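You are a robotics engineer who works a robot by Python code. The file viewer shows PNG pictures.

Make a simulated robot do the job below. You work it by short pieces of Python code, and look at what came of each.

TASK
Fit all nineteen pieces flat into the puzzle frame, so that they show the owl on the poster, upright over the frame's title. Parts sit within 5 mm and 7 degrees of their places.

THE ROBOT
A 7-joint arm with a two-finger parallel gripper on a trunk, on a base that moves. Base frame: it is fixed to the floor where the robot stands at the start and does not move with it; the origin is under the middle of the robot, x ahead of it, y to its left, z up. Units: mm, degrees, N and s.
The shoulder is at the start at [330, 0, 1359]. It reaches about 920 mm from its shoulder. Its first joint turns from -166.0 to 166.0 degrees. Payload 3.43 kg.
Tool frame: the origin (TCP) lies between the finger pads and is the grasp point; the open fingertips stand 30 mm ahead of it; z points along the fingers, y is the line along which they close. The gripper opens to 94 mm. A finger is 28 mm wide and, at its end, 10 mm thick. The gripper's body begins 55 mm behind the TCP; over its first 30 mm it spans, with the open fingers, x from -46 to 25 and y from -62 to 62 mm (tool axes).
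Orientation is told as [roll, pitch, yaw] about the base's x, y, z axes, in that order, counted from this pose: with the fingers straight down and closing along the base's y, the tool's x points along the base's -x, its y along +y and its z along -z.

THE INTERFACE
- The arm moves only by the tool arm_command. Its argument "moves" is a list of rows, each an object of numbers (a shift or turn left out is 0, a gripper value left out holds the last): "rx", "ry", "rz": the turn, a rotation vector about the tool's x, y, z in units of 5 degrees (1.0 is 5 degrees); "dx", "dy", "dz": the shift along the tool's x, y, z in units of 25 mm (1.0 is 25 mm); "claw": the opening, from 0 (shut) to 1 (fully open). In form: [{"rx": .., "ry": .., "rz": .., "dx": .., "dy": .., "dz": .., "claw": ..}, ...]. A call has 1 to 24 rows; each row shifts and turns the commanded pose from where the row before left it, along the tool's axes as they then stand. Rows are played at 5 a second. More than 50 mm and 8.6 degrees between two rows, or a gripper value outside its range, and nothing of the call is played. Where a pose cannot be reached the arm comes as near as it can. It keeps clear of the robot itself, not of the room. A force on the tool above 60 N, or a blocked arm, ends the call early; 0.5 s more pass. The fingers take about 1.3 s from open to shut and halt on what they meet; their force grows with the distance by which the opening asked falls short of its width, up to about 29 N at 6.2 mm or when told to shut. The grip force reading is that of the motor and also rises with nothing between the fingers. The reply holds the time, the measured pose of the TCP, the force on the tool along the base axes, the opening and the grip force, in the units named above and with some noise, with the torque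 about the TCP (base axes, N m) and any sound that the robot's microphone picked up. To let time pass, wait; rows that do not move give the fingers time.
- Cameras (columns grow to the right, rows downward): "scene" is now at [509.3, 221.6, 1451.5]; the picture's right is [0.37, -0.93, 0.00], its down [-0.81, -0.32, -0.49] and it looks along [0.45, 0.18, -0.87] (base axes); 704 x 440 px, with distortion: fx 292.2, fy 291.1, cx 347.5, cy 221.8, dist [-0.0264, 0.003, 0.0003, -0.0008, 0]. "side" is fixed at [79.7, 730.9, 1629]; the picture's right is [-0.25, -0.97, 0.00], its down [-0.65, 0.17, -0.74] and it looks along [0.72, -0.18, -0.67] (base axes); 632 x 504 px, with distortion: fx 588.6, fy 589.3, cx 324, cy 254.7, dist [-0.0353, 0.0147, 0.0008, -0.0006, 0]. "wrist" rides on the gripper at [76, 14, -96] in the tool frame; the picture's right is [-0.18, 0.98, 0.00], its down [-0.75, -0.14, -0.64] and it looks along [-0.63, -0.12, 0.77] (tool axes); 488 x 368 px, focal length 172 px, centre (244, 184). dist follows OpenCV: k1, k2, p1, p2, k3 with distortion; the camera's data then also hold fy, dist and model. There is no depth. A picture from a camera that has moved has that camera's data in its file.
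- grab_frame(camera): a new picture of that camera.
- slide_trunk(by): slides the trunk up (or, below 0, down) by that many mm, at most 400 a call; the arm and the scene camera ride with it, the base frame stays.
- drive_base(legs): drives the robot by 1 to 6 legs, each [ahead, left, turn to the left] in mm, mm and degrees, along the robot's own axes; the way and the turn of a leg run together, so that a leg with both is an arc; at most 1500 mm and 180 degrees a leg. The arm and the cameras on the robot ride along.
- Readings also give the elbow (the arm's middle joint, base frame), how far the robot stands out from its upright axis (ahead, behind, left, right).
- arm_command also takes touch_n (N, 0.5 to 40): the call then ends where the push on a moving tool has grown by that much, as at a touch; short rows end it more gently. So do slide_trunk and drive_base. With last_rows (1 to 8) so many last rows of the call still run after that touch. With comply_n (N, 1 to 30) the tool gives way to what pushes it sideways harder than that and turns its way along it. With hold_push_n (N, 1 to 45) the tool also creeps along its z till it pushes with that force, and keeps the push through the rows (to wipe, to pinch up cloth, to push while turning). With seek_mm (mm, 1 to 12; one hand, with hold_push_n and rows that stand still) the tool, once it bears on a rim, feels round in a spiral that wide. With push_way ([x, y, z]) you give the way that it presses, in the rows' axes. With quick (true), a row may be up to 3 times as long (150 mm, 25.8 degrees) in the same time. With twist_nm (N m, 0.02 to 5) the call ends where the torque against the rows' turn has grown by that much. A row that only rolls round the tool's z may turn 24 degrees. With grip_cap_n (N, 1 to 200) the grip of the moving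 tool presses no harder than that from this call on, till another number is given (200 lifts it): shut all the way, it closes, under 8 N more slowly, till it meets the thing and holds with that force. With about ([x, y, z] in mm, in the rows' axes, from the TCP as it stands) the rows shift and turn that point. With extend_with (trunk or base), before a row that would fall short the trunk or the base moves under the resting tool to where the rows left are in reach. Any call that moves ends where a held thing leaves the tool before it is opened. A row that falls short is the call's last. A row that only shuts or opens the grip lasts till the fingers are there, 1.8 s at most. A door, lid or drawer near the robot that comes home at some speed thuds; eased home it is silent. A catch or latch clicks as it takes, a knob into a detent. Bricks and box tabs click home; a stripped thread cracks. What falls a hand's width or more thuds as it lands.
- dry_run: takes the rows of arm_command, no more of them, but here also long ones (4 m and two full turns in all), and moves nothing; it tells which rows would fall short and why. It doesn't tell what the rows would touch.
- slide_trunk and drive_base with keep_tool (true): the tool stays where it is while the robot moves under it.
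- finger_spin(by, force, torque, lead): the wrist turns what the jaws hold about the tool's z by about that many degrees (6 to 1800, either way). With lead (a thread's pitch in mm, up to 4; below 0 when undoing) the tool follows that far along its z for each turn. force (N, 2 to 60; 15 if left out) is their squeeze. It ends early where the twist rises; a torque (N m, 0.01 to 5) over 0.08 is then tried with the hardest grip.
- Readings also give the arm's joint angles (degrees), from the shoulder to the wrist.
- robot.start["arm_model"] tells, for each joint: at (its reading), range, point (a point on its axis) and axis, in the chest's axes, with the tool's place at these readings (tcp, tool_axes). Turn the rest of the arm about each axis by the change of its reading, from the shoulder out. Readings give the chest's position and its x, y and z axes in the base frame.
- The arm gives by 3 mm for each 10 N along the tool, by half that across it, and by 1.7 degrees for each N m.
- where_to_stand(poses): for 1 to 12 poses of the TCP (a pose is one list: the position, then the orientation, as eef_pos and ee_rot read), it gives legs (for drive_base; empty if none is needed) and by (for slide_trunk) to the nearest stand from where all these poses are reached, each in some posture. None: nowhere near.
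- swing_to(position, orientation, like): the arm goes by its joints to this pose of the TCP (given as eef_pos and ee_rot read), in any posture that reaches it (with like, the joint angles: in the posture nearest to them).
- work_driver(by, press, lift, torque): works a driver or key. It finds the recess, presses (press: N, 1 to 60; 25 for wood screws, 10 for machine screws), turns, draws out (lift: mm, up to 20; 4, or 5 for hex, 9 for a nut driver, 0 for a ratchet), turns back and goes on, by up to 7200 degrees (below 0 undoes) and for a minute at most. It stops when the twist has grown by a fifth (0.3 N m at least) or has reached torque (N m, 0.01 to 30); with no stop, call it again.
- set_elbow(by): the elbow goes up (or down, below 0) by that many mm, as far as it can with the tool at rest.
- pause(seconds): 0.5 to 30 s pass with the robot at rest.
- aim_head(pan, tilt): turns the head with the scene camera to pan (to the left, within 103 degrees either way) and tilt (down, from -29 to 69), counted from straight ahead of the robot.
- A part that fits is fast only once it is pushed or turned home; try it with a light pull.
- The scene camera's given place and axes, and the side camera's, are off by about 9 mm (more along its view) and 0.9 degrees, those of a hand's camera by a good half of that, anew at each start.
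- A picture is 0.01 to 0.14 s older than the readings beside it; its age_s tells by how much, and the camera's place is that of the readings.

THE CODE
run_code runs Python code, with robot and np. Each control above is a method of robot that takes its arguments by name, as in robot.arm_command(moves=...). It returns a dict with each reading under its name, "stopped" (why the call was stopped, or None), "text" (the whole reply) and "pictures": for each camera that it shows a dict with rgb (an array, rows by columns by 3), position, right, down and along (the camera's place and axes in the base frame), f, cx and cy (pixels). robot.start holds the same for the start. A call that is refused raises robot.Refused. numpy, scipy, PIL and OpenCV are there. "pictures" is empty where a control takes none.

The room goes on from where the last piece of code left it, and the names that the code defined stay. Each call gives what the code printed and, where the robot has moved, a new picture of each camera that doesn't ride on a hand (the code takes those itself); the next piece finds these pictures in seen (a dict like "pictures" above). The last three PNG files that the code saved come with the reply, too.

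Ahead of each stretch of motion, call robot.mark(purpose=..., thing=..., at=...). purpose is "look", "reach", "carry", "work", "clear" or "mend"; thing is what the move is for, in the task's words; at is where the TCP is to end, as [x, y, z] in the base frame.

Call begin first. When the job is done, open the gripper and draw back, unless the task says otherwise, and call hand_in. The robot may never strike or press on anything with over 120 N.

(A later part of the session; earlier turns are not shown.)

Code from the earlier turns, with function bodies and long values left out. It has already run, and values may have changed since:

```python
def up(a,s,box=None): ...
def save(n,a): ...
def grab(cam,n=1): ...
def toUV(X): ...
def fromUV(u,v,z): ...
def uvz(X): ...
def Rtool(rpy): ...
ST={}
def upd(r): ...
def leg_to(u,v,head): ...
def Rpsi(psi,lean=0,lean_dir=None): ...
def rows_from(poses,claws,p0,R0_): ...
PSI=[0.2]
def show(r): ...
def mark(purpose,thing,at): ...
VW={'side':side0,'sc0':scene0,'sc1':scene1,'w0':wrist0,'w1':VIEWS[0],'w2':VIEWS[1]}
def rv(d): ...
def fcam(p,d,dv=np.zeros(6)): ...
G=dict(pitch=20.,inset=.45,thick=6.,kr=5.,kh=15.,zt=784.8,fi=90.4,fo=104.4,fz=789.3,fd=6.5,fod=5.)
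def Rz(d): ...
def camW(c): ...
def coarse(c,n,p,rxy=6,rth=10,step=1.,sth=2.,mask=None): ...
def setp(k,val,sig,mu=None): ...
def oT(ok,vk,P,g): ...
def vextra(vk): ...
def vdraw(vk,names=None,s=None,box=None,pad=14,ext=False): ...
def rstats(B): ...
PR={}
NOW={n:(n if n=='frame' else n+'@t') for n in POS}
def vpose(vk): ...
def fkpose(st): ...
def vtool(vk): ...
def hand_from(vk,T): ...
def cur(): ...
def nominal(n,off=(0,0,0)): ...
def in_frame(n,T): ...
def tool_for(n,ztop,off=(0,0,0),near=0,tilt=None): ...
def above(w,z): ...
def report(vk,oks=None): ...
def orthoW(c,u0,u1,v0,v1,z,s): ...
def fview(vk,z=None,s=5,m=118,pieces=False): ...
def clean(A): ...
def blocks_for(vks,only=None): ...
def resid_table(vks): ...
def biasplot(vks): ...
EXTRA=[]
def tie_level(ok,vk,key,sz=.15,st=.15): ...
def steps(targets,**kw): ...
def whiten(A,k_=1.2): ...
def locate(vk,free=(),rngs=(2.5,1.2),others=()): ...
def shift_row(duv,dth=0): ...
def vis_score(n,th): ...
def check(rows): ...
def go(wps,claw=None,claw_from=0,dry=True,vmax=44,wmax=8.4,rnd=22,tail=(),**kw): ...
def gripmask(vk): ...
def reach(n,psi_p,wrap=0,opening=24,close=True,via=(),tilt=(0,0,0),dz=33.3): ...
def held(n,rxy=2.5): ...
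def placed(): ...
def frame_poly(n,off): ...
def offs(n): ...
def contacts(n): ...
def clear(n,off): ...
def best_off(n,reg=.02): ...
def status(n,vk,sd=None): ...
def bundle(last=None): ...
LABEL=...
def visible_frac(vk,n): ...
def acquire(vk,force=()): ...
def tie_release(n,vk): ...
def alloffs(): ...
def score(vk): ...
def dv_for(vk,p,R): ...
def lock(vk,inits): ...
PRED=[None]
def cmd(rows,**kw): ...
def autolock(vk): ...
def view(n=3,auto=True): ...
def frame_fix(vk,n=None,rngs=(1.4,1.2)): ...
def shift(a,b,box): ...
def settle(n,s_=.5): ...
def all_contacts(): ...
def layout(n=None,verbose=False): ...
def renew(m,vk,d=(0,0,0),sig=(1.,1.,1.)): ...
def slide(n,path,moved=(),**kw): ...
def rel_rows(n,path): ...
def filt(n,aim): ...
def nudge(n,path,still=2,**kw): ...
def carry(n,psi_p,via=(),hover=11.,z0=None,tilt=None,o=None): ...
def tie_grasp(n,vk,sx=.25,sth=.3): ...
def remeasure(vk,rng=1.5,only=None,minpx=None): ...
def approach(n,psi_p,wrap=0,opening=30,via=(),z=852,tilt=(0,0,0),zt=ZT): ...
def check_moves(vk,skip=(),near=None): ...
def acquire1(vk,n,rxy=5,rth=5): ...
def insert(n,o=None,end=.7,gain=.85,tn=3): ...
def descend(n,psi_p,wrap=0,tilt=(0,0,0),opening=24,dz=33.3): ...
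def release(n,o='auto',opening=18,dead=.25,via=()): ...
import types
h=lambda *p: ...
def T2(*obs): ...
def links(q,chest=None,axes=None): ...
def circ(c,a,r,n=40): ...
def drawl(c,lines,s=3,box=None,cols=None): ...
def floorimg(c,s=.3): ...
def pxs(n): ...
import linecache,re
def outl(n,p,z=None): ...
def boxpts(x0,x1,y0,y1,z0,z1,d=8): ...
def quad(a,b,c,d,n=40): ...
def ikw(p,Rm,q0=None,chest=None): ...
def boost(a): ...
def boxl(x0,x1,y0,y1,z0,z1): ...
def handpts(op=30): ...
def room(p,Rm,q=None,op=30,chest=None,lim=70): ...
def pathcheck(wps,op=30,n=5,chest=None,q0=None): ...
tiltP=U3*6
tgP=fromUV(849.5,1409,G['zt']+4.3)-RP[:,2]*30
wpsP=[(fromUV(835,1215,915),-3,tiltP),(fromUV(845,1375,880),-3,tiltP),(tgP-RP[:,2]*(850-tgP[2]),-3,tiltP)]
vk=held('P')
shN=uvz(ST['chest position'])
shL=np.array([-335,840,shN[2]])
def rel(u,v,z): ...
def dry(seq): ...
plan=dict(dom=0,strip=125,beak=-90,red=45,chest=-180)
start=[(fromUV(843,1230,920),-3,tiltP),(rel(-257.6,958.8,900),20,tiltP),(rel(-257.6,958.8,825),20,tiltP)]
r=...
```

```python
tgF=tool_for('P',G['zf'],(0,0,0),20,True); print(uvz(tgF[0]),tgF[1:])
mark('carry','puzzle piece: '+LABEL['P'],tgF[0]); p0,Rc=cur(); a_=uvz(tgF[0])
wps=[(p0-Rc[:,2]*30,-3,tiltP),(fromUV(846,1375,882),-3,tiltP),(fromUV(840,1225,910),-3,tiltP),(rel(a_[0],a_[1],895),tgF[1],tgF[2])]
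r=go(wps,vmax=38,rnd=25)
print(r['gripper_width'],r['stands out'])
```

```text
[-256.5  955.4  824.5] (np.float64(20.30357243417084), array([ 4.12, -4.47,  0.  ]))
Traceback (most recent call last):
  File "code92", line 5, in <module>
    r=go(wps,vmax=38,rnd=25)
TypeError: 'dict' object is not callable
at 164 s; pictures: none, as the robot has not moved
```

```python
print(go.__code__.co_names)
PSIP=dict(plan)
hits=[]
for fn_ in sorted([k for k in linecache.cache if k.startswith('code')],key=lambda s:int(s[4:])):
    Ls=linecache.cache[fn_][2]
    for i,l in enumerate(Ls):
        m_=re.match(r'\s*def (plan|dry|rel|room|links|circ|quad|boost|outl|h|T2|drawl|boxl|ikw|start|pathcheck|floorimg|pxs)\(',l)
        if m_: hits.append((fn_,i,m_.group(1)))
print(hits)
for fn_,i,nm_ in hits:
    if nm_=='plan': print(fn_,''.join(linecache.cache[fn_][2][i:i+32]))
# which globals do my functions call that are no longer callable?
import dis
def calls(code):
    s=set(code.co_names)
    for c in code.co_consts:
        if hasattr(c,'co_names'): s|=calls(c)
    return s
mine=['plan','dry','rel','room','links','circ','quad','boost','outl','h','T2','drawl','boxl','ikw','start','L','W','res','names','e','tp_','Rt_','lines','cols','ks','cands','rem','leg','wps','px','d','fn','OBS','WALL','cN','cD','cP','cS','c0','c1','cw']
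for k,f_ in list(globals().items()):
    if isinstance(f_,types.FunctionType) and f_.__globals__ is globals():
        u_=calls(f_.__code__)&set(mine)
        if u_ and k not in mine: print(k,u_)
```

```text
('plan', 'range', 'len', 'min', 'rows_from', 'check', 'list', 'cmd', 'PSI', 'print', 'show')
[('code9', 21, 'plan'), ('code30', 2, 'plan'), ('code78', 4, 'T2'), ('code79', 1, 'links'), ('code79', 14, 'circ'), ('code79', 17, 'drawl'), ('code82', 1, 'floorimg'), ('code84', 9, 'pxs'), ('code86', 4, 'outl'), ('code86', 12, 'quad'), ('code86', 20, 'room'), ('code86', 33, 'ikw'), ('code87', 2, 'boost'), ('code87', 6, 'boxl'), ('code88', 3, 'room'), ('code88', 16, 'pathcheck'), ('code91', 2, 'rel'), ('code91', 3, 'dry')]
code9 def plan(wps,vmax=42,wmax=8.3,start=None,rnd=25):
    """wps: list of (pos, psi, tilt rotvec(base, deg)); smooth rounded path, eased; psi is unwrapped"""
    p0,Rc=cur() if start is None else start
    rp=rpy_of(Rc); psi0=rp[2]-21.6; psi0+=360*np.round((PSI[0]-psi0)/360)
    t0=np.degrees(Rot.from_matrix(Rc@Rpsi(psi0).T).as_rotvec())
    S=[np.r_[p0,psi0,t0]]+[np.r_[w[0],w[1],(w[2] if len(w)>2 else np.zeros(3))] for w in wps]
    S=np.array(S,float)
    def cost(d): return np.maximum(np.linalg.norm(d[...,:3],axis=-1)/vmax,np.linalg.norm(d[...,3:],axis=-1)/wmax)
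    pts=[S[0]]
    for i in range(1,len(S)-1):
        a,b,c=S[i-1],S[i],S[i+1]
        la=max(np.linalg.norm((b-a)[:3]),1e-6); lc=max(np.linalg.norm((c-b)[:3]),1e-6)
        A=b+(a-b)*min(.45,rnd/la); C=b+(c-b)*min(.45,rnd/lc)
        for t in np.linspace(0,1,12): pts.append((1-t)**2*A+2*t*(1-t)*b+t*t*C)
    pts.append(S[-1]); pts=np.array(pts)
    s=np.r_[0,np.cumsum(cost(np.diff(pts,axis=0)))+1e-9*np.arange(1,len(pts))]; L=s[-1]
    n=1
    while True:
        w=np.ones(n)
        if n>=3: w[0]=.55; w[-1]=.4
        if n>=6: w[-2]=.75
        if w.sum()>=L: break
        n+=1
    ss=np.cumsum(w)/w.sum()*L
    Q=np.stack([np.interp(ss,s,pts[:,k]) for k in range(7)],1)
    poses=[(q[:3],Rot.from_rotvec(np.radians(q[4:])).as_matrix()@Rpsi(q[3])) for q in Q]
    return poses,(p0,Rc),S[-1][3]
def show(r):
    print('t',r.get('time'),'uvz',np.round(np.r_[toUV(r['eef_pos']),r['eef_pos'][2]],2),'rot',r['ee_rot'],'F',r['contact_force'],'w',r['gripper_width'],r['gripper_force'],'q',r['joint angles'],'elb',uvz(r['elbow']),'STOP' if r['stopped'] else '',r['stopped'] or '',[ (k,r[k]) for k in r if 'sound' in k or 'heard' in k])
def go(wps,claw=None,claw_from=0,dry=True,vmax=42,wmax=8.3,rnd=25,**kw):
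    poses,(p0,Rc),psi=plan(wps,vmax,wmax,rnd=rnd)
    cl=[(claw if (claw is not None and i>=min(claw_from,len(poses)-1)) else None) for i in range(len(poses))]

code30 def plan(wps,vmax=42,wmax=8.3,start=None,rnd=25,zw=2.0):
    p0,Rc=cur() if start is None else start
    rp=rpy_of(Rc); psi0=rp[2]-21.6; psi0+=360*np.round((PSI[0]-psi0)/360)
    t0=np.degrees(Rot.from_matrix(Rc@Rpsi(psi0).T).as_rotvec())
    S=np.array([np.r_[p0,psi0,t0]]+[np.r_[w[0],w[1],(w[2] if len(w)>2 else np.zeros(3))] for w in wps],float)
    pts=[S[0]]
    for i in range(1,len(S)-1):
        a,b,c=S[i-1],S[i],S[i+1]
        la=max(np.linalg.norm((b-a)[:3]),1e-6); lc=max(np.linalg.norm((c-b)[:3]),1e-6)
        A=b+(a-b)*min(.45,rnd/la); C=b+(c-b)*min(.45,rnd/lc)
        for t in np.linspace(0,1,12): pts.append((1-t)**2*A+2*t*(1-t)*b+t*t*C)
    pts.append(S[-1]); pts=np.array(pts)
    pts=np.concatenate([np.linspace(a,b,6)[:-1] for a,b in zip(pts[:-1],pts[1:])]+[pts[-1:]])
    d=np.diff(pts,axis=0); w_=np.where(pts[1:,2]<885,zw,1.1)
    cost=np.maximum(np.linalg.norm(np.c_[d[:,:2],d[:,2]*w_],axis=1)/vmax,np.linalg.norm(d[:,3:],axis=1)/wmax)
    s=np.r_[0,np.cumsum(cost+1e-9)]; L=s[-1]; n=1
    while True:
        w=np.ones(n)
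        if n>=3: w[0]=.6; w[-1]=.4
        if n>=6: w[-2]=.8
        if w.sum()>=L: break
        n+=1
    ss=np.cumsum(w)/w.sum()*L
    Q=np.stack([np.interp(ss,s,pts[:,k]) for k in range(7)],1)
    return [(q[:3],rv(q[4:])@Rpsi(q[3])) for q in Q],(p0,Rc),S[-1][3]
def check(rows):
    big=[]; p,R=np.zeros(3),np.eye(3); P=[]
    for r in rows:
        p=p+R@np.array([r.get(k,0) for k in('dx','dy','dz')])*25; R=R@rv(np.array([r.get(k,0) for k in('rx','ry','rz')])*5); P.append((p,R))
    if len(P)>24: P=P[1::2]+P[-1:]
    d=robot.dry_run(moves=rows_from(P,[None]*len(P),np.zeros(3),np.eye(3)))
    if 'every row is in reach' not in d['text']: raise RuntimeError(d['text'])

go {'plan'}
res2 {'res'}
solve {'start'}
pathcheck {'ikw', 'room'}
at 164 s; pictures: none, as the robot has not moved
```

```python
Ls=linecache.cache['code30'][2]; j=next(i for i in range(3,len(Ls)) if Ls[i].startswith('def '))
exec(''.join(Ls[2:j]),globals()); print(plan)
poses,_,_=plan(wps,38,8.4,rnd=25); q=np.array(ST['joint angles'],float); worst={}
for p_,Rm in poses:
    q,_=ikw(p_,Rm,q)
    for k,v in room(p_,Rm,q,10).items(): worst[k]=min(worst.get(k,(99,)),v)
print(len(poses),worst)
assert min(v[0] for v in worst.values())>14
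r=go(wps,vmax=38,rnd=25)
print(r['gripper_width'],r['stands out'])
```

```text
<function plan at 0x7fd7a63a4040>
17 {'work': (24, 'body'), 'tall': (22, 'wrist'), 'wall': (21, 'wrist')}
17 rows t 167.6 uvz [944.51 956.69 894.3 ] rot [0.1, -6.1, 41.8] F [-0.8, -0.1, -0.3] w 8.8 28.9 q [-73.1, 50.7, 140.8, 140.4, -23.5, -97.5, -102.8] elb [ 618.6  943.3 1104.9]   []
8.8 [549.0, 450.0, 342.0, 329.0]
at 168 s; pictures: scene, side
```

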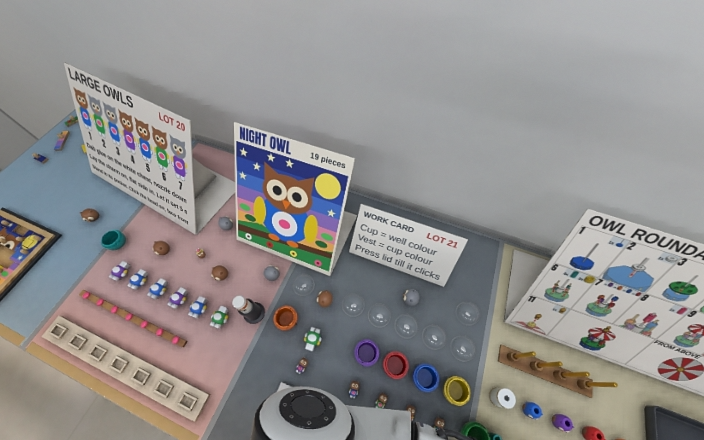

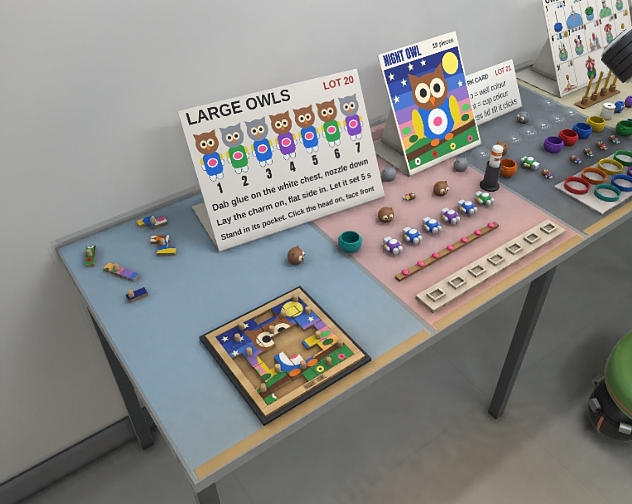

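```python
x,y,hd=ST['robot x, y, heading']; b_=toUV([x,y,0]); print(b_)
leg=leg_to(b_[0]+(shL[0]-shN[0]),b_[1]+(shL[1]-shN[1]),21.6); print(leg)
r=upd(robot.drive_base(legs=[leg])); show(r); print(r['stopped'],r['robot x, y, heading'],uvz(r['chest position']),r['stands out'])
PSI[0]=ST['ee_rot'][2]-21.6; PRED[0]=None
vk=view(5); check_moves(vk); frame_fix(vk,'P'); status('P',vk)
save('a.png',vdraw(vk))
```

```text
[864.3  512.63]
[-2.4998052169178564, 1203.0980802506588, 0.20000000000000284]
t 175.1 uvz [-262.43  958.09  894.2 ] rot [0.1, -6.0, 42.0] F [0.7, -0.4, -0.7] w 8.8 28.9 q [-73.1, 50.7, 140.8, 140.3, -23.5, -97.4, -102.7] elb [-587.1  943.9 1104.4]   []
None [350.0, 504.1, 21.7] [-337.9  842.4 1360.6] [549.0, 450.0, 332.0, 330.0]
lock w69 [165, 165, 165]    this view: T [-0.18  0.06  0.11] ±0.29 n16; feet [ 0.07  0.04 -0.1 ] ±0.19 n20; branch [ 0.39  0.08 -0.21] ±0.22 n19; U [ 0.02 -0.1   0.08] ±0.30 n26; starL [ 0.39 -0.03 -0.48] ±0.55 n11
w69 P off [ -5.66   2.92  -0.05 861.06] clear {'eyeR': np.float64(-1.88), 'sq': np.float64(-2.62), 'T': np.float64(4.72)} tool [ 0.02 -6.03 42.13] dv [ 0.31 -0.09  0.16 -0.04 -0.07  0.12] sd 
   hand [  0.03  -0.27  33.48 -20.63  -6.05  -0.07]
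at 175 s; pictures: scene, side, a.png
```

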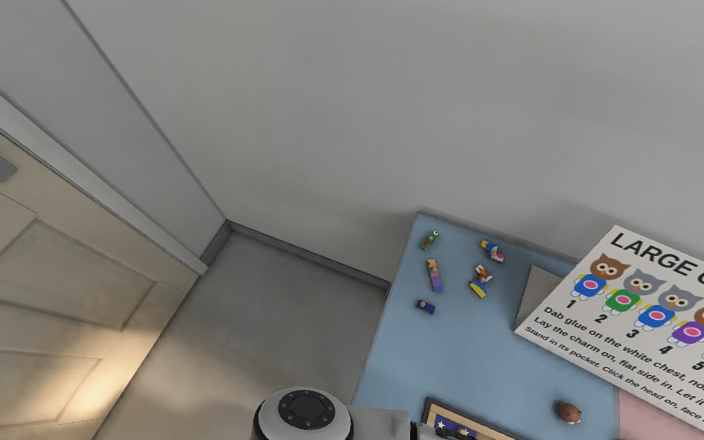

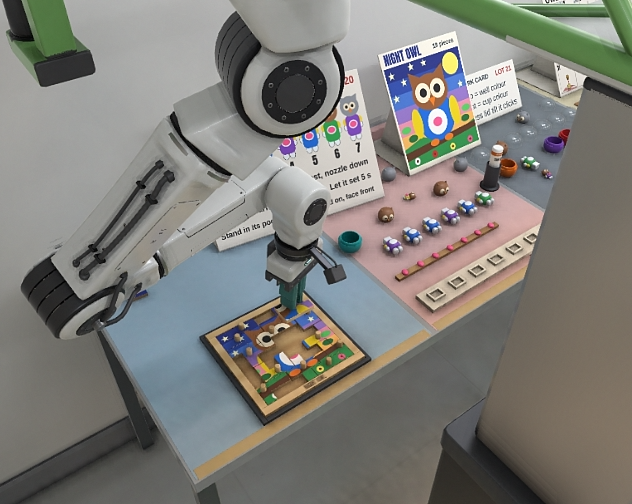

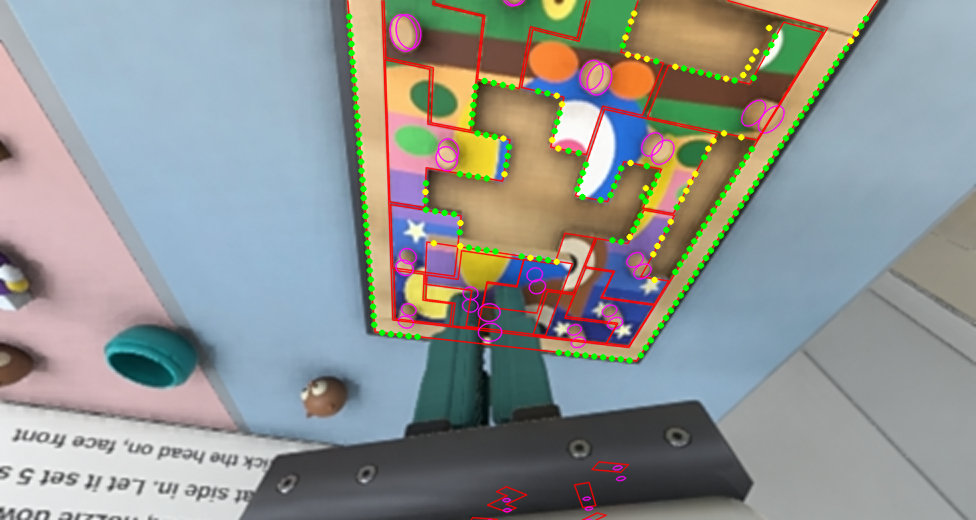

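```python
print(best_off('P'))
vk=carry('P',20,tilt=True,z0=[],hover=12,o=(-0.6,-0.75,0))
Rp,t=oT('P@h',vk,PR,G); print('piece tilt',np.degrees(Rp[:2,2]))
save('a.png',vdraw(vk))
```

```text
[-0.32 -0.59 -0.09]
aim [-0.6  -0.75  0.  ] {'eyeR': np.float64(1.78), 'sq': np.float64(1.04), 'T': np.float64(1.08)}
5 rows t 176.2 uvz [-256.66  954.73  836.5 ] rot [0.0, -6.2, 42.1] F [-0.3, 0.9, -0.1] w 8.8 28.8 q [-72.6, 49.0, 146.0, 131.2, -19.0, -89.2, -103.2] elb [-579.5  937.9 1091.9]   []
lock w70 [174, 173, 173]    this view: T [-0.05  0.11  0.22] ±0.25 n20; feet [0.02 0.   0.06] ±0.14 n29; branch! [-0.11 -0.35  0.88] ±0.27 n30; U [ 0.09 -0.16  0.28] ±0.21 n34; starL [ 0.09 -0.31  0.06] ±0.58 n16
w70 P off [ -0.39  -0.92   0.02 803.33] clear {'eyeR': np.float64(1.94), 'sq': np.float64(1.2), 'T': np.float64(0.92)} tool [-0.02 -6.16 42.15] dv [-0.39  0.17  0.13 -0.04  0.02  0.05] sd 
   hand [  0.03  -0.26  33.49 -20.57  -6.06  -0.08]
piece tilt [-0.05 -0.13]
at 176 s; pictures: scene, side, a.png
```

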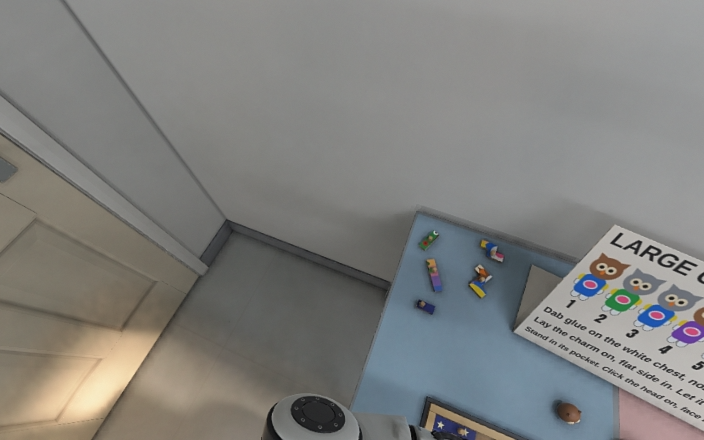

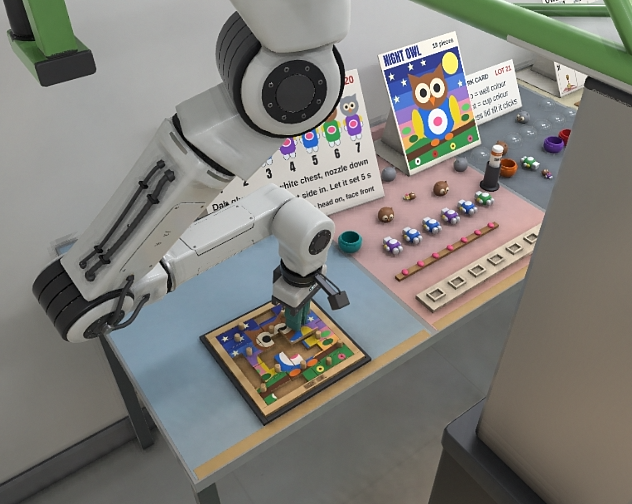

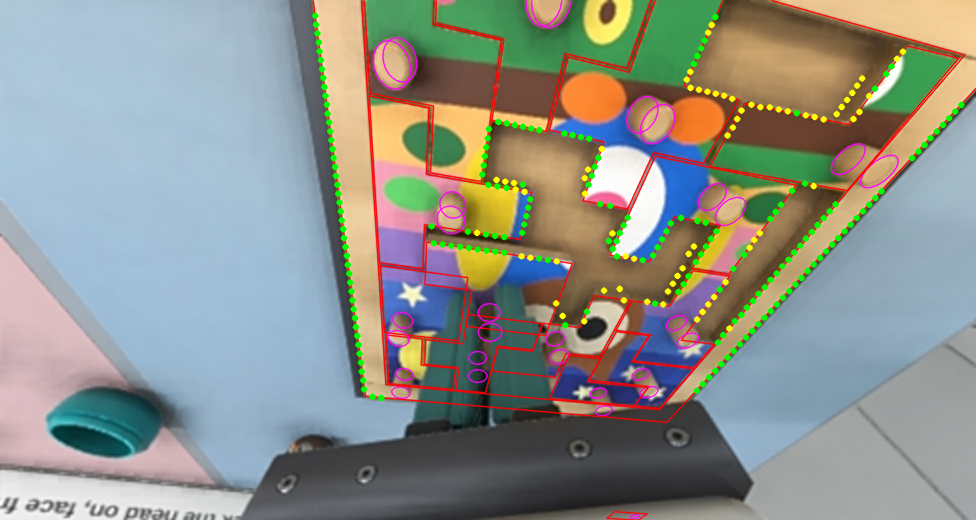

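```python
r=insert('P',o=(-0.5,-0.75,0))
```

```text
aim [-0.5  -0.75  0.  ] {'eyeR': np.float64(1.78), 'sq': np.float64(1.04), 'T': np.float64(1.07)}
t 178.6 uvz [-257.74  954.19  824.2 ] rot [0.0, -6.1, 42.0] F [0.6, -0.2, 0.7] w 8.8 29.2 q [-72.6, 48.7, 146.7, 129.3, -18.4, -87.5, -103.1] elb [-577.7  939.2 1094.1] STOP stopped in row 9: the force on the tool changed by as much as was asked; the commanded pose now lies on the row's line, as far along as the tool got []
lock w71 [177, 177, 178]    this view: T [-0.06  0.03 -0.01] ±0.40 n13; feet [ 0.05 -0.02  0.15] ±0.13 n32; eyeL [-0.04 -0.17 -0.21] ±0.61 n8; branch [ 0.02  0.14 -0.47] ±0.20 n32; U [ 0.15 -0.17  0.38] ±0.21 n36; starL [ 0.06 -0.33  0.06] ±0.53 n16
w71 P off [ -0.35  -0.81   0.04 791.98] clear {'eyeR': np.float64(1.83), 'sq': np.float64(1.09), 'T': np.float64(1.03)} tool [-0.09 -6.14 42.17] dv [ 0.61 -0.59  1.09 -0.04 -0.09  0.16] sd 
   hand [  0.04  -0.26  33.49 -20.56  -6.05  -0.08]
   cmd [ -0.09   0.14  -0.02 -11.49] err [ 0.13 -0.04  0.04  0.15] dq [ 0.  -0.3  0.7 -1.9  0.6  1.7  0.1]
at 179 s; pictures: scene, side
```

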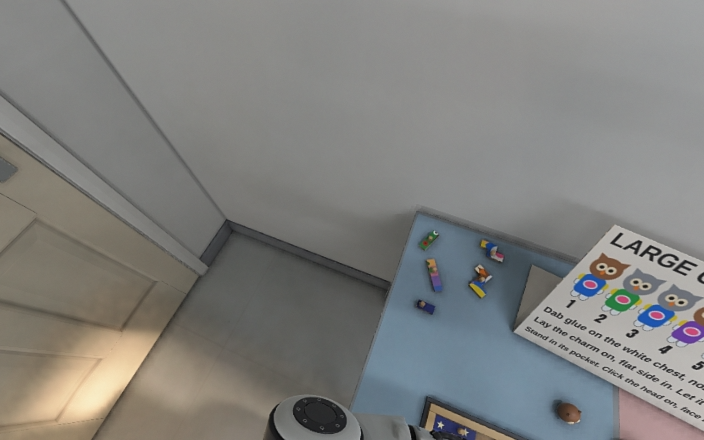

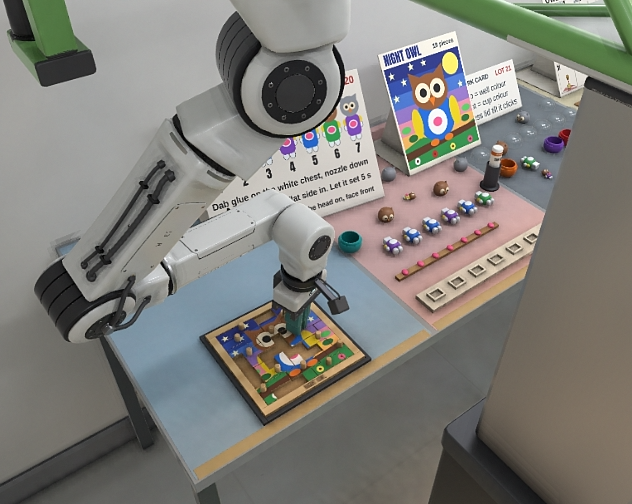

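```python
print(layout('P',True)['P'])
vk=release('P',o=(1.1,0.1,0))
save('a.png',fview(vk))
```

```text
future min gaps {'red': np.float64(0.87), 'strip': np.float64(0.7), 'beak': np.float64(0.65), 'chest': np.float64(0.26), 'dom': np.float64(0.89)}
[ 0.87 -0.07 -0.11]
t 179.6 uvz [-255.16  955.53  824.4 ] rot [0.1, -6.0, 42.1] F [0.5, 0.0, 0.8] w 18.1 0.1 q [-72.4, 48.4, 146.4, 129.1, -18.5, -87.7, -103.0] elb [-576.5  937.8 1090.1]   []
lock w72 [195, 195, 195]    this view: T [-0.05 -0.01 -0.08] ±0.36 n14; feet [ 0.01 -0.01  0.08] ±0.14 n33; eyeL [-0.08 -0.15  0.08] ±0.61 n12; branch [ 0.12  0.08 -0.32] ±0.18 n37; U [ 0.03 -0.08  0.09] ±0.22 n36; starL [ 0.1  -0.31 -0.08] ±0.51 n19
w72 P off [  1.45   0.37  -0.05 791.14] clear {'eyeR': np.float64(0.66), 'sq': np.float64(-0.3), 'T': np.float64(0.11)} tool [-0.05 -6.14 42.15] dv [ 0.13 -0.04  0.63 -0.01 -0.2   0.04] sd 
   by hand pose [  1.51   0.28   0.04 791.73] aimed (1.1, 0.1, 0)
{'eyeR': [-1.21, 0.13, -0.13], 'T': [0.68, -0.92, 0.09], 'feet': [0.98, -0.04, -0.56], 'eyeL': [-0.27, -0.14, 0.29], 'moon': [-0.5, -0.16, 0.02], 'leaf': [0.42, -0.51, 0.15], 'stars': [-0.59, -0.4, -0.23], 'flow': [0.9, 0.2, -0.07], 'branch': [-0.46, 0.07, 0.64], 'U': [0.96, -0.05, -0.15], 'starL': [-0.07, -0.1, -0.08], 'sq': [0.22, -0.58, 0.09], 'L': [-1.72, -0.08, 0.37], 'P': [1.45, 0.37, -0.05]}
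at 180 s; pictures: scene, side, a.png
```

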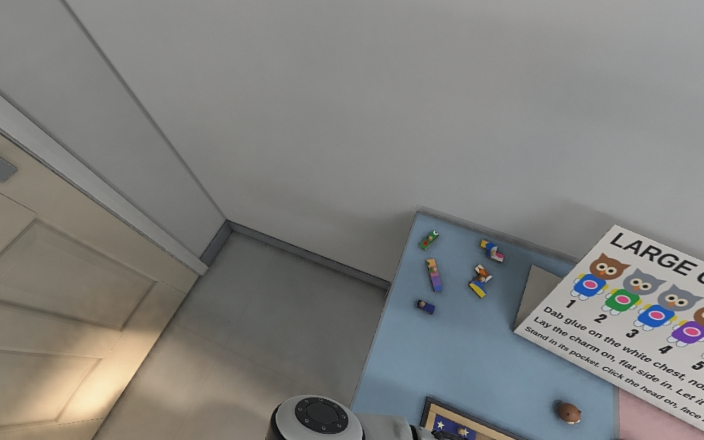

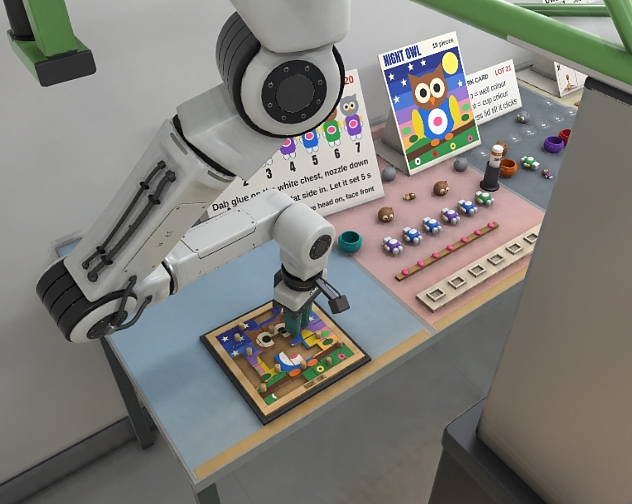

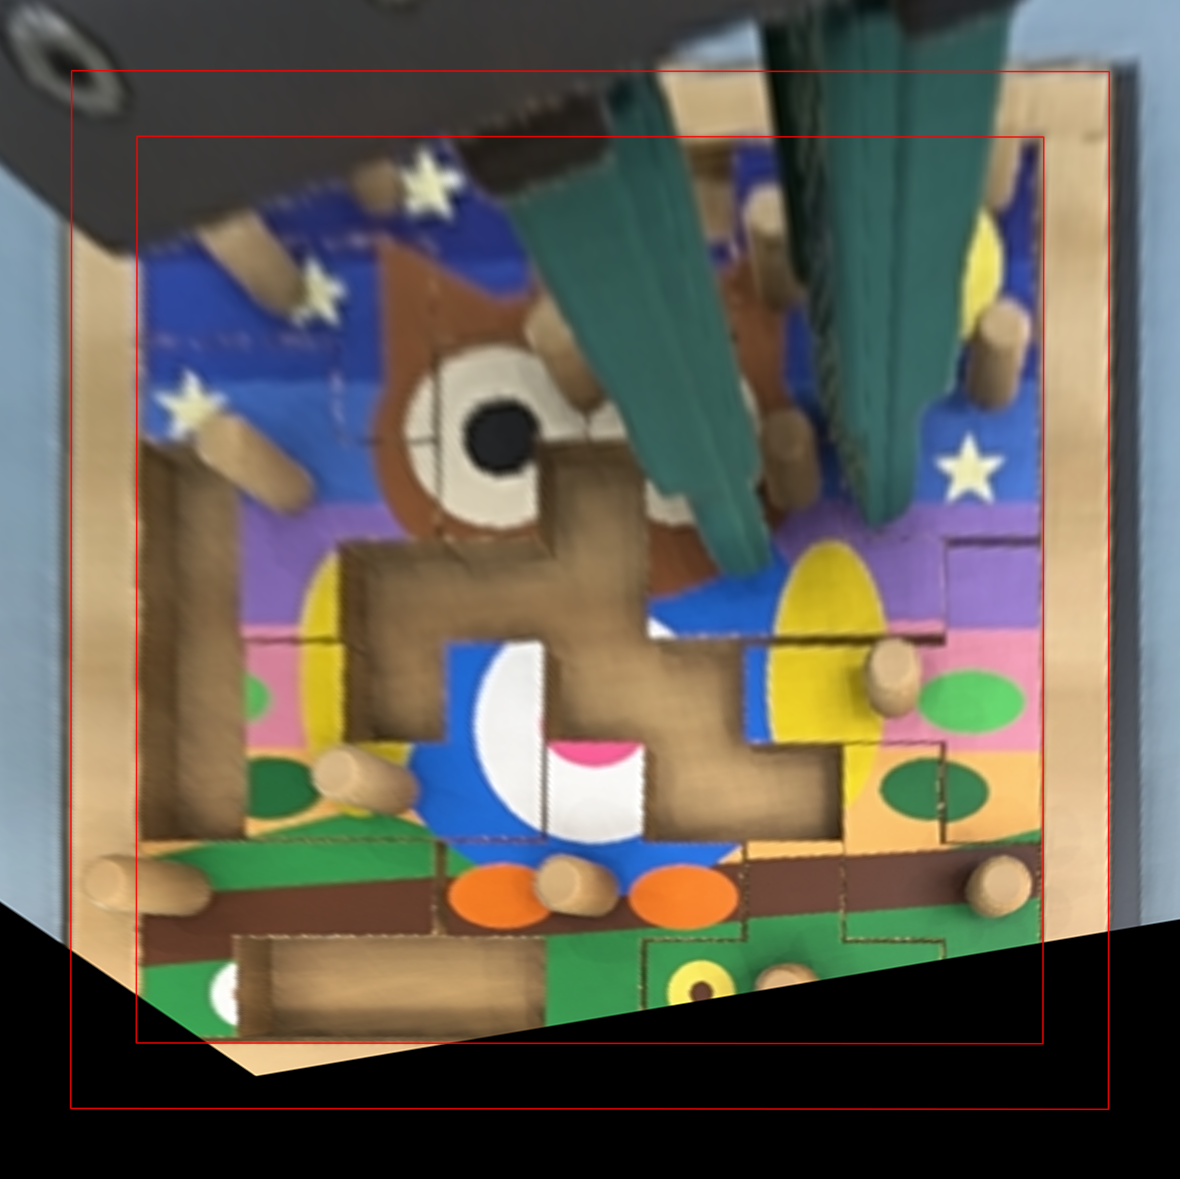

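```python
scL=grab('scene',24); cL=camW(fcam(scL,PR['scene'])); lines=[]
for n in ['dom','strip','beak','red','chest']:
    u,v,th=PR[n+'@t']; e_,p_=coarse(cL,n,np.array([u,v,G['zt'],th]),rxy=5,rth=6,step=.5,sth=1); print(n,PR[n+'@t'],p_,round(e_,1)); lines+=[outl(n,p_),circ(p_[:3]+[0,0,14],np.array([0,0,1.]),5)]
save('a.png',drawl(cL,lines,9,(405,215,525,325)))
reach('dom',5)
vk=held('dom')
save('b.png',vdraw(vk))
```

```text
dom [-469.41 1223.26   -2.89] [-468.91 1223.26  786.07   -1.89] 29.3
strip [-464.27 1312.81 -151.42] [-464.27 1312.31  786.07 -150.42] 23.9
beak [-353.18 1330.38   57.38] [-354.18 1330.88  786.07   57.38] 32.4
red [-497.01 1390.78 -112.1 ] [-494.01 1389.28  786.07 -114.1 ] 32.5
chest [-343.1  1409.52  176.09] [-341.1  1409.02  786.07  175.09] 43.0
14 rows t 183.3 uvz [-469.56 1223.26  819.8 ] rot [0.1, 0.0, 23.5] F [0.3, -1.7, -0.3] w 9.1 29.2 q [-66.9, 68.7, 121.6, 85.6, -67.7, -59.2, -33.1] elb [-638.6 1000.1 1205.3]   []
lock w73 [8, 8, 8] w73 expected [ 0.48 -1.05 33.49 -4.85  0.01 -0.12] coarse [ 2.02 -0.7  33.46 -1.85] 
in hand [ 0.11 -0.18 33.49 -4.74  0.01 -0.12] sd [0.29 0.18 0.47 0.4  0.24 0.24] dv [ 0.11  0.95 -0.24  0.02  0.02  0.06]
w73 dom@h 0:n5 -0.01±0.09 w4 | 1:n3 -0.00±0.02 w-2
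at 183 s; pictures: scene, side, a.png, b.png
```

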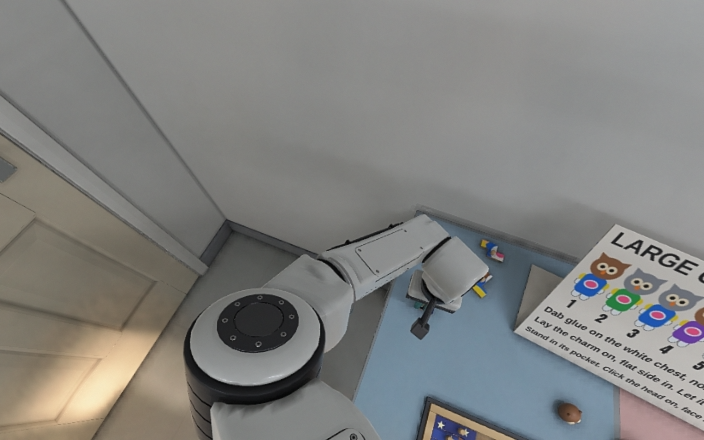

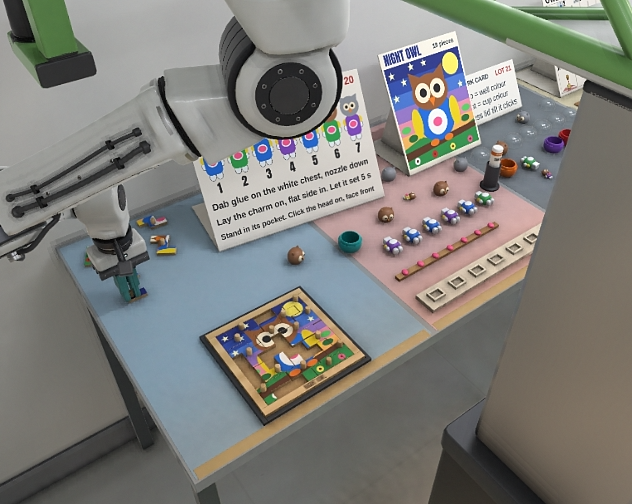

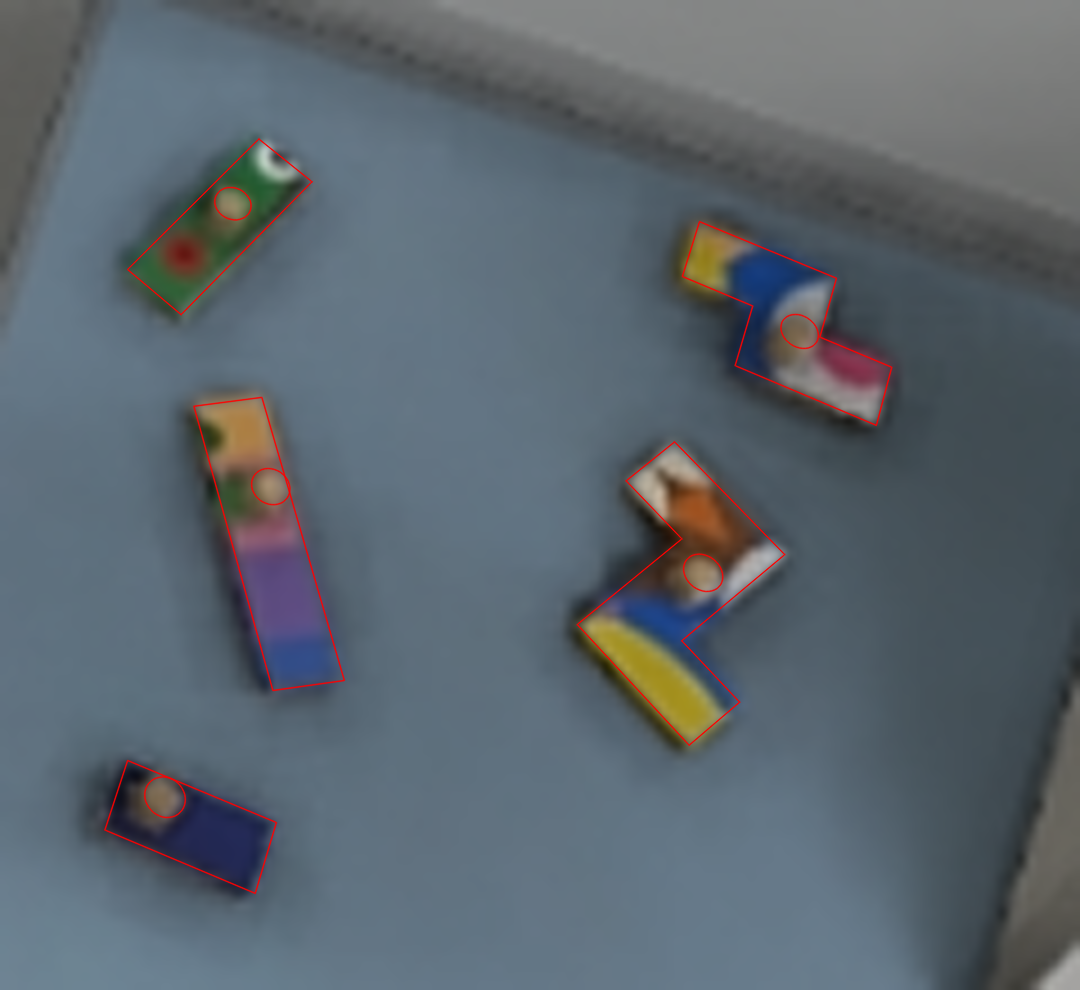

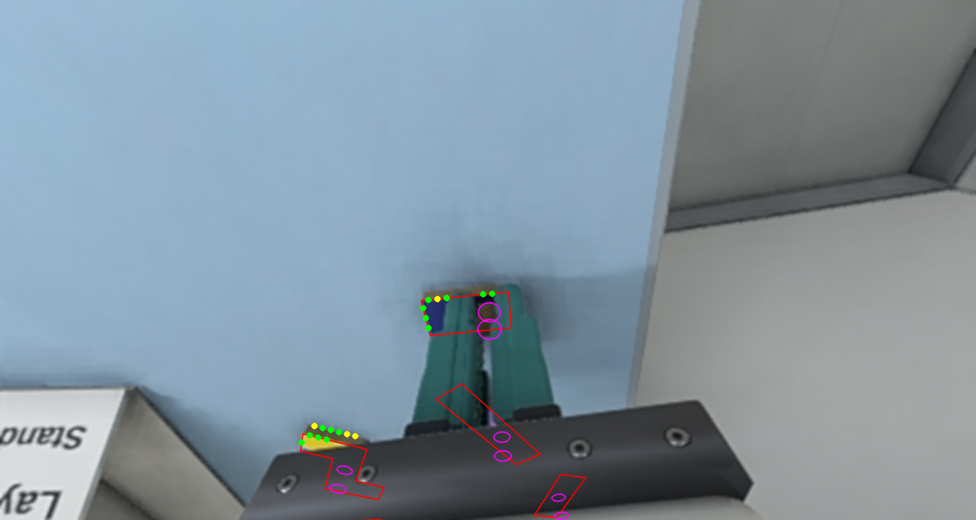

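```python
setp('red@t',np.array([-494.3,1389.5,-114.]),np.array([3,3,3.])); setp('chest@t',np.array([-341.,1409.3,175.3]),np.array([3,3,3.]))
vk=carry('dom',5,hover=12)
save('a.png',vdraw(vk))
```

```text
aim [-1.14 -0.04  0.03] {'L': np.float64(1.44), 'eyeL': np.float64(0.88), 'frame': np.float64(0.95), 'eyeR': np.float64(0.87)}
12 rows t 185.9 uvz [-297.74 1017.78  835.9 ] rot [-0.2, 0.0, 26.2] F [0.1, 0.2, 0.0] w 9.0 29.2 q [-69.5, 58.3, 135.9, 123.4, -37.4, -77.1, -78.6] elb [-612.6  971.3 1143.6]   []
lock w74 [177, 177, 177]    this view: T [-0.02 -0.07 -0.06] ±0.17 n17; eyeL [ 0.23 -0.11 -0.43] ±0.34 n16; U [ 0.32 -0.33  0.82] ±0.37 n12; starL [ 0.04 -0.01  0.05] ±0.19 n28; P! [-0.17 -0.01  0.7 ] ±0.22 n30
w74 dom off [  0.37  -0.29  -0.18 802.95] clear {'L': np.float64(2.92), 'eyeL': np.float64(0.53), 'frame': np.float64(1.18), 'eyeR': np.float64(-0.62)} tool [-0.25  0.11 26.24] dv [ 0.88  0.08  0.54 -0.09  0.08  0.04] sd 
   hand [ 0.06 -0.19 33.49 -4.87  0.   -0.11]
at 186 s; pictures: scene, side, a.png
```

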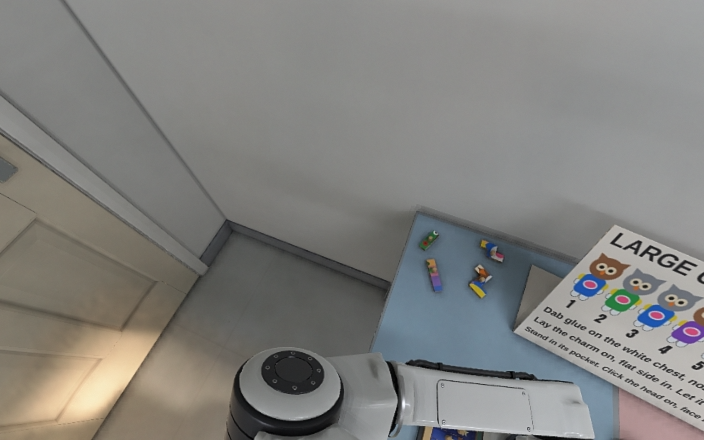

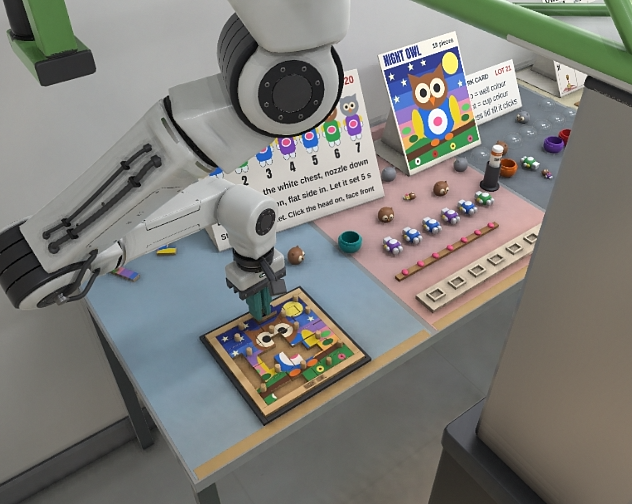

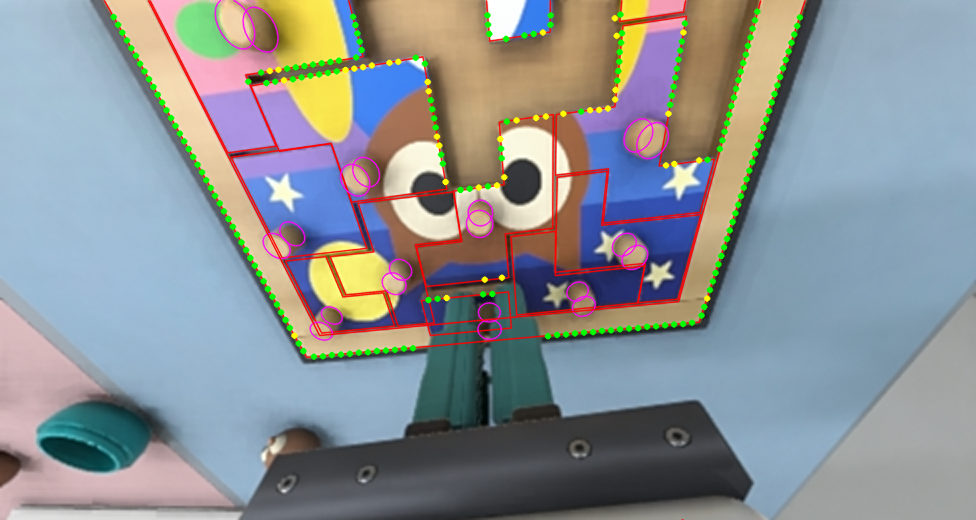

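```python
r=insert('dom',o=(-1.45,-0.06,0.05),gain=.95)
```

```text
aim [-1.45 -0.06  0.05] {'L': np.float64(1.14), 'eyeL': np.float64(0.88), 'frame': np.float64(0.95), 'eyeR': np.float64(1.18)}
t 188.1 uvz [-300.01 1019.11  825.1 ] rot [-0.1, 0.0, 26.7] F [0.0, 0.0, -0.6] w 9.0 29.3 q [-69.9, 57.8, 136.8, 121.6, -36.8, -75.7, -78.3] elb [-611.8  966.7 1141.9]   []
lock w75 [191, 191, 190]    this view: T [ 0.03 -0.   -0.01] ±0.15 n18; eyeL [-0.   -0.03  0.1 ] ±0.30 n15; U [ 0.5  -0.44  1.04] ±0.33 n10; starL [-0.04 -0.01  0.24] ±0.18 n35; P [ 0.08  0.02 -0.04] ±0.21 n29
w75 dom off [ -2.02   0.07   0.34 791.57] clear {'L': np.float64(0.61), 'eyeL': np.float64(1.12), 'frame': np.float64(0.68), 'eyeR': np.float64(1.71)} tool [-0.21  0.09 26.76] dv [-0.07 -0.19 -0.04 -0.14  0.03  0.06] sd 
   hand [ 0.06 -0.19 33.49 -4.87  0.   -0.11]
   cmd [ -1.73   0.22   0.23 -11.11] err [-0.67  0.14  0.29 -0.27] dq [-0.4 -0.5  0.9 -1.8  0.6  1.4  0.3]
at 188 s; pictures: scene, side
```

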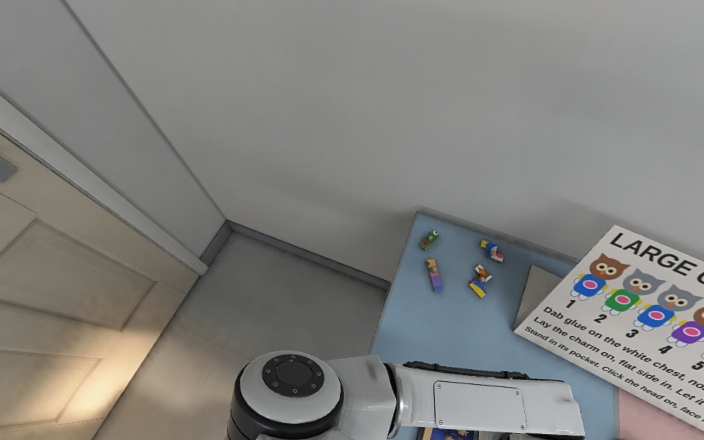

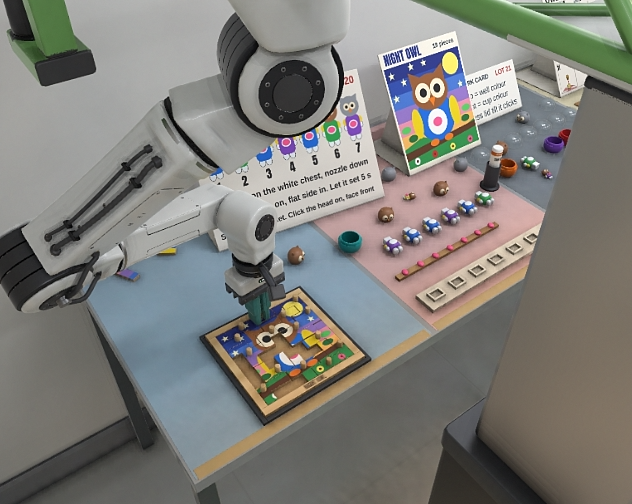

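```python
vk=release('dom',o=(-1.2,0,0))
save('a.png',fview(vk))
u,v,th=PR['strip@t']; pg=75+th
qq=pathcheck([(np.array(ST['eef_pos'],float),PSI[0]),(fromUV(u,v,870),pg),(fromUV(u,v,819),pg),(fromUV(*nominal('strip')[:2],870),75)],n=2)
```

```text
t 189.2 uvz [-298.3  1019.61  826.6 ] rot [-0.2, 0.0, 26.2] F [-0.2, 0.0, 0.6] w 18.3 0.1 q [-69.6, 57.8, 136.6, 121.6, -36.9, -75.7, -78.0] elb [-607.7  970.6 1143.3]   []
lock w76 [189, 189, 189]    this view: T [0.04 0.   0.01] ±0.14 n17; eyeL [ 0.14 -0.03 -0.32] ±0.35 n16; U [ 0.01 -0.18  0.03] ±0.58 n7; starL [-0.04  0.11  0.22] ±0.18 n34; P [-0.03 -0.02  0.12] ±0.20 n28
w76 dom off [ -1.11   0.58  -0.15 791.14] clear {'L': np.float64(1.44), 'eyeL': np.float64(1.42), 'frame': np.float64(0.32), 'eyeR': np.float64(0.86)} tool [-0.23  0.11 26.26] dv [-0.34  0.57 -1.09 -0.08  0.09  0.06] sd 
   by hand pose [ -1.11   0.59  -0.16 792.02] aimed (-1.2, 0, 0)
{'dom': [-1.11, 0.58, -0.15], 'eyeR': [-1.21, 0.13, -0.13], 'T': [0.68, -0.92, 0.09], 'feet': [0.98, -0.04, -0.56], 'eyeL': [-0.26, -0.14, 0.29], 'moon': [-0.5, -0.16, 0.02], 'leaf': [0.42, -0.51, 0.15], 'stars': [-0.59, -0.4, -0.23], 'flow': [0.9, 0.2, -0.07], 'branch': [-0.46, 0.07, 0.64], 'U': [0.97, -0.08, -0.09], 'starL': [-0.06, -0.1, -0.06], 'sq': [0.22, -0.58, 0.09], 'L': [-1.72, -0.08, 0.37], 'P': [1.3, 0.42, 0.76]}
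[-381. 1166.  848.] -36 [-61  73 127 103 -61 -61 -20] 0.1 {}
[-464. 1313.  870.] -76 [-56  74 116  74 -80 -61  51] 0.1 {}
[-464. 1313.  844.] -76 [-55  71 117  70 -79 -59  53] 0.0 {}
[-464. 1313.  819.] -76 [-53  68 118  66 -79 -57  55] 0.0 {}
[-421. 1116.  844.] -1 [-89  56 120 110 -47 -79 -34] 0.1 {}
[-378.  919.  870.] 75 [-119   61  147  138  -30  -82 -114] 8.1 {}
at 189 s; pictures: scene, side, a.png
```

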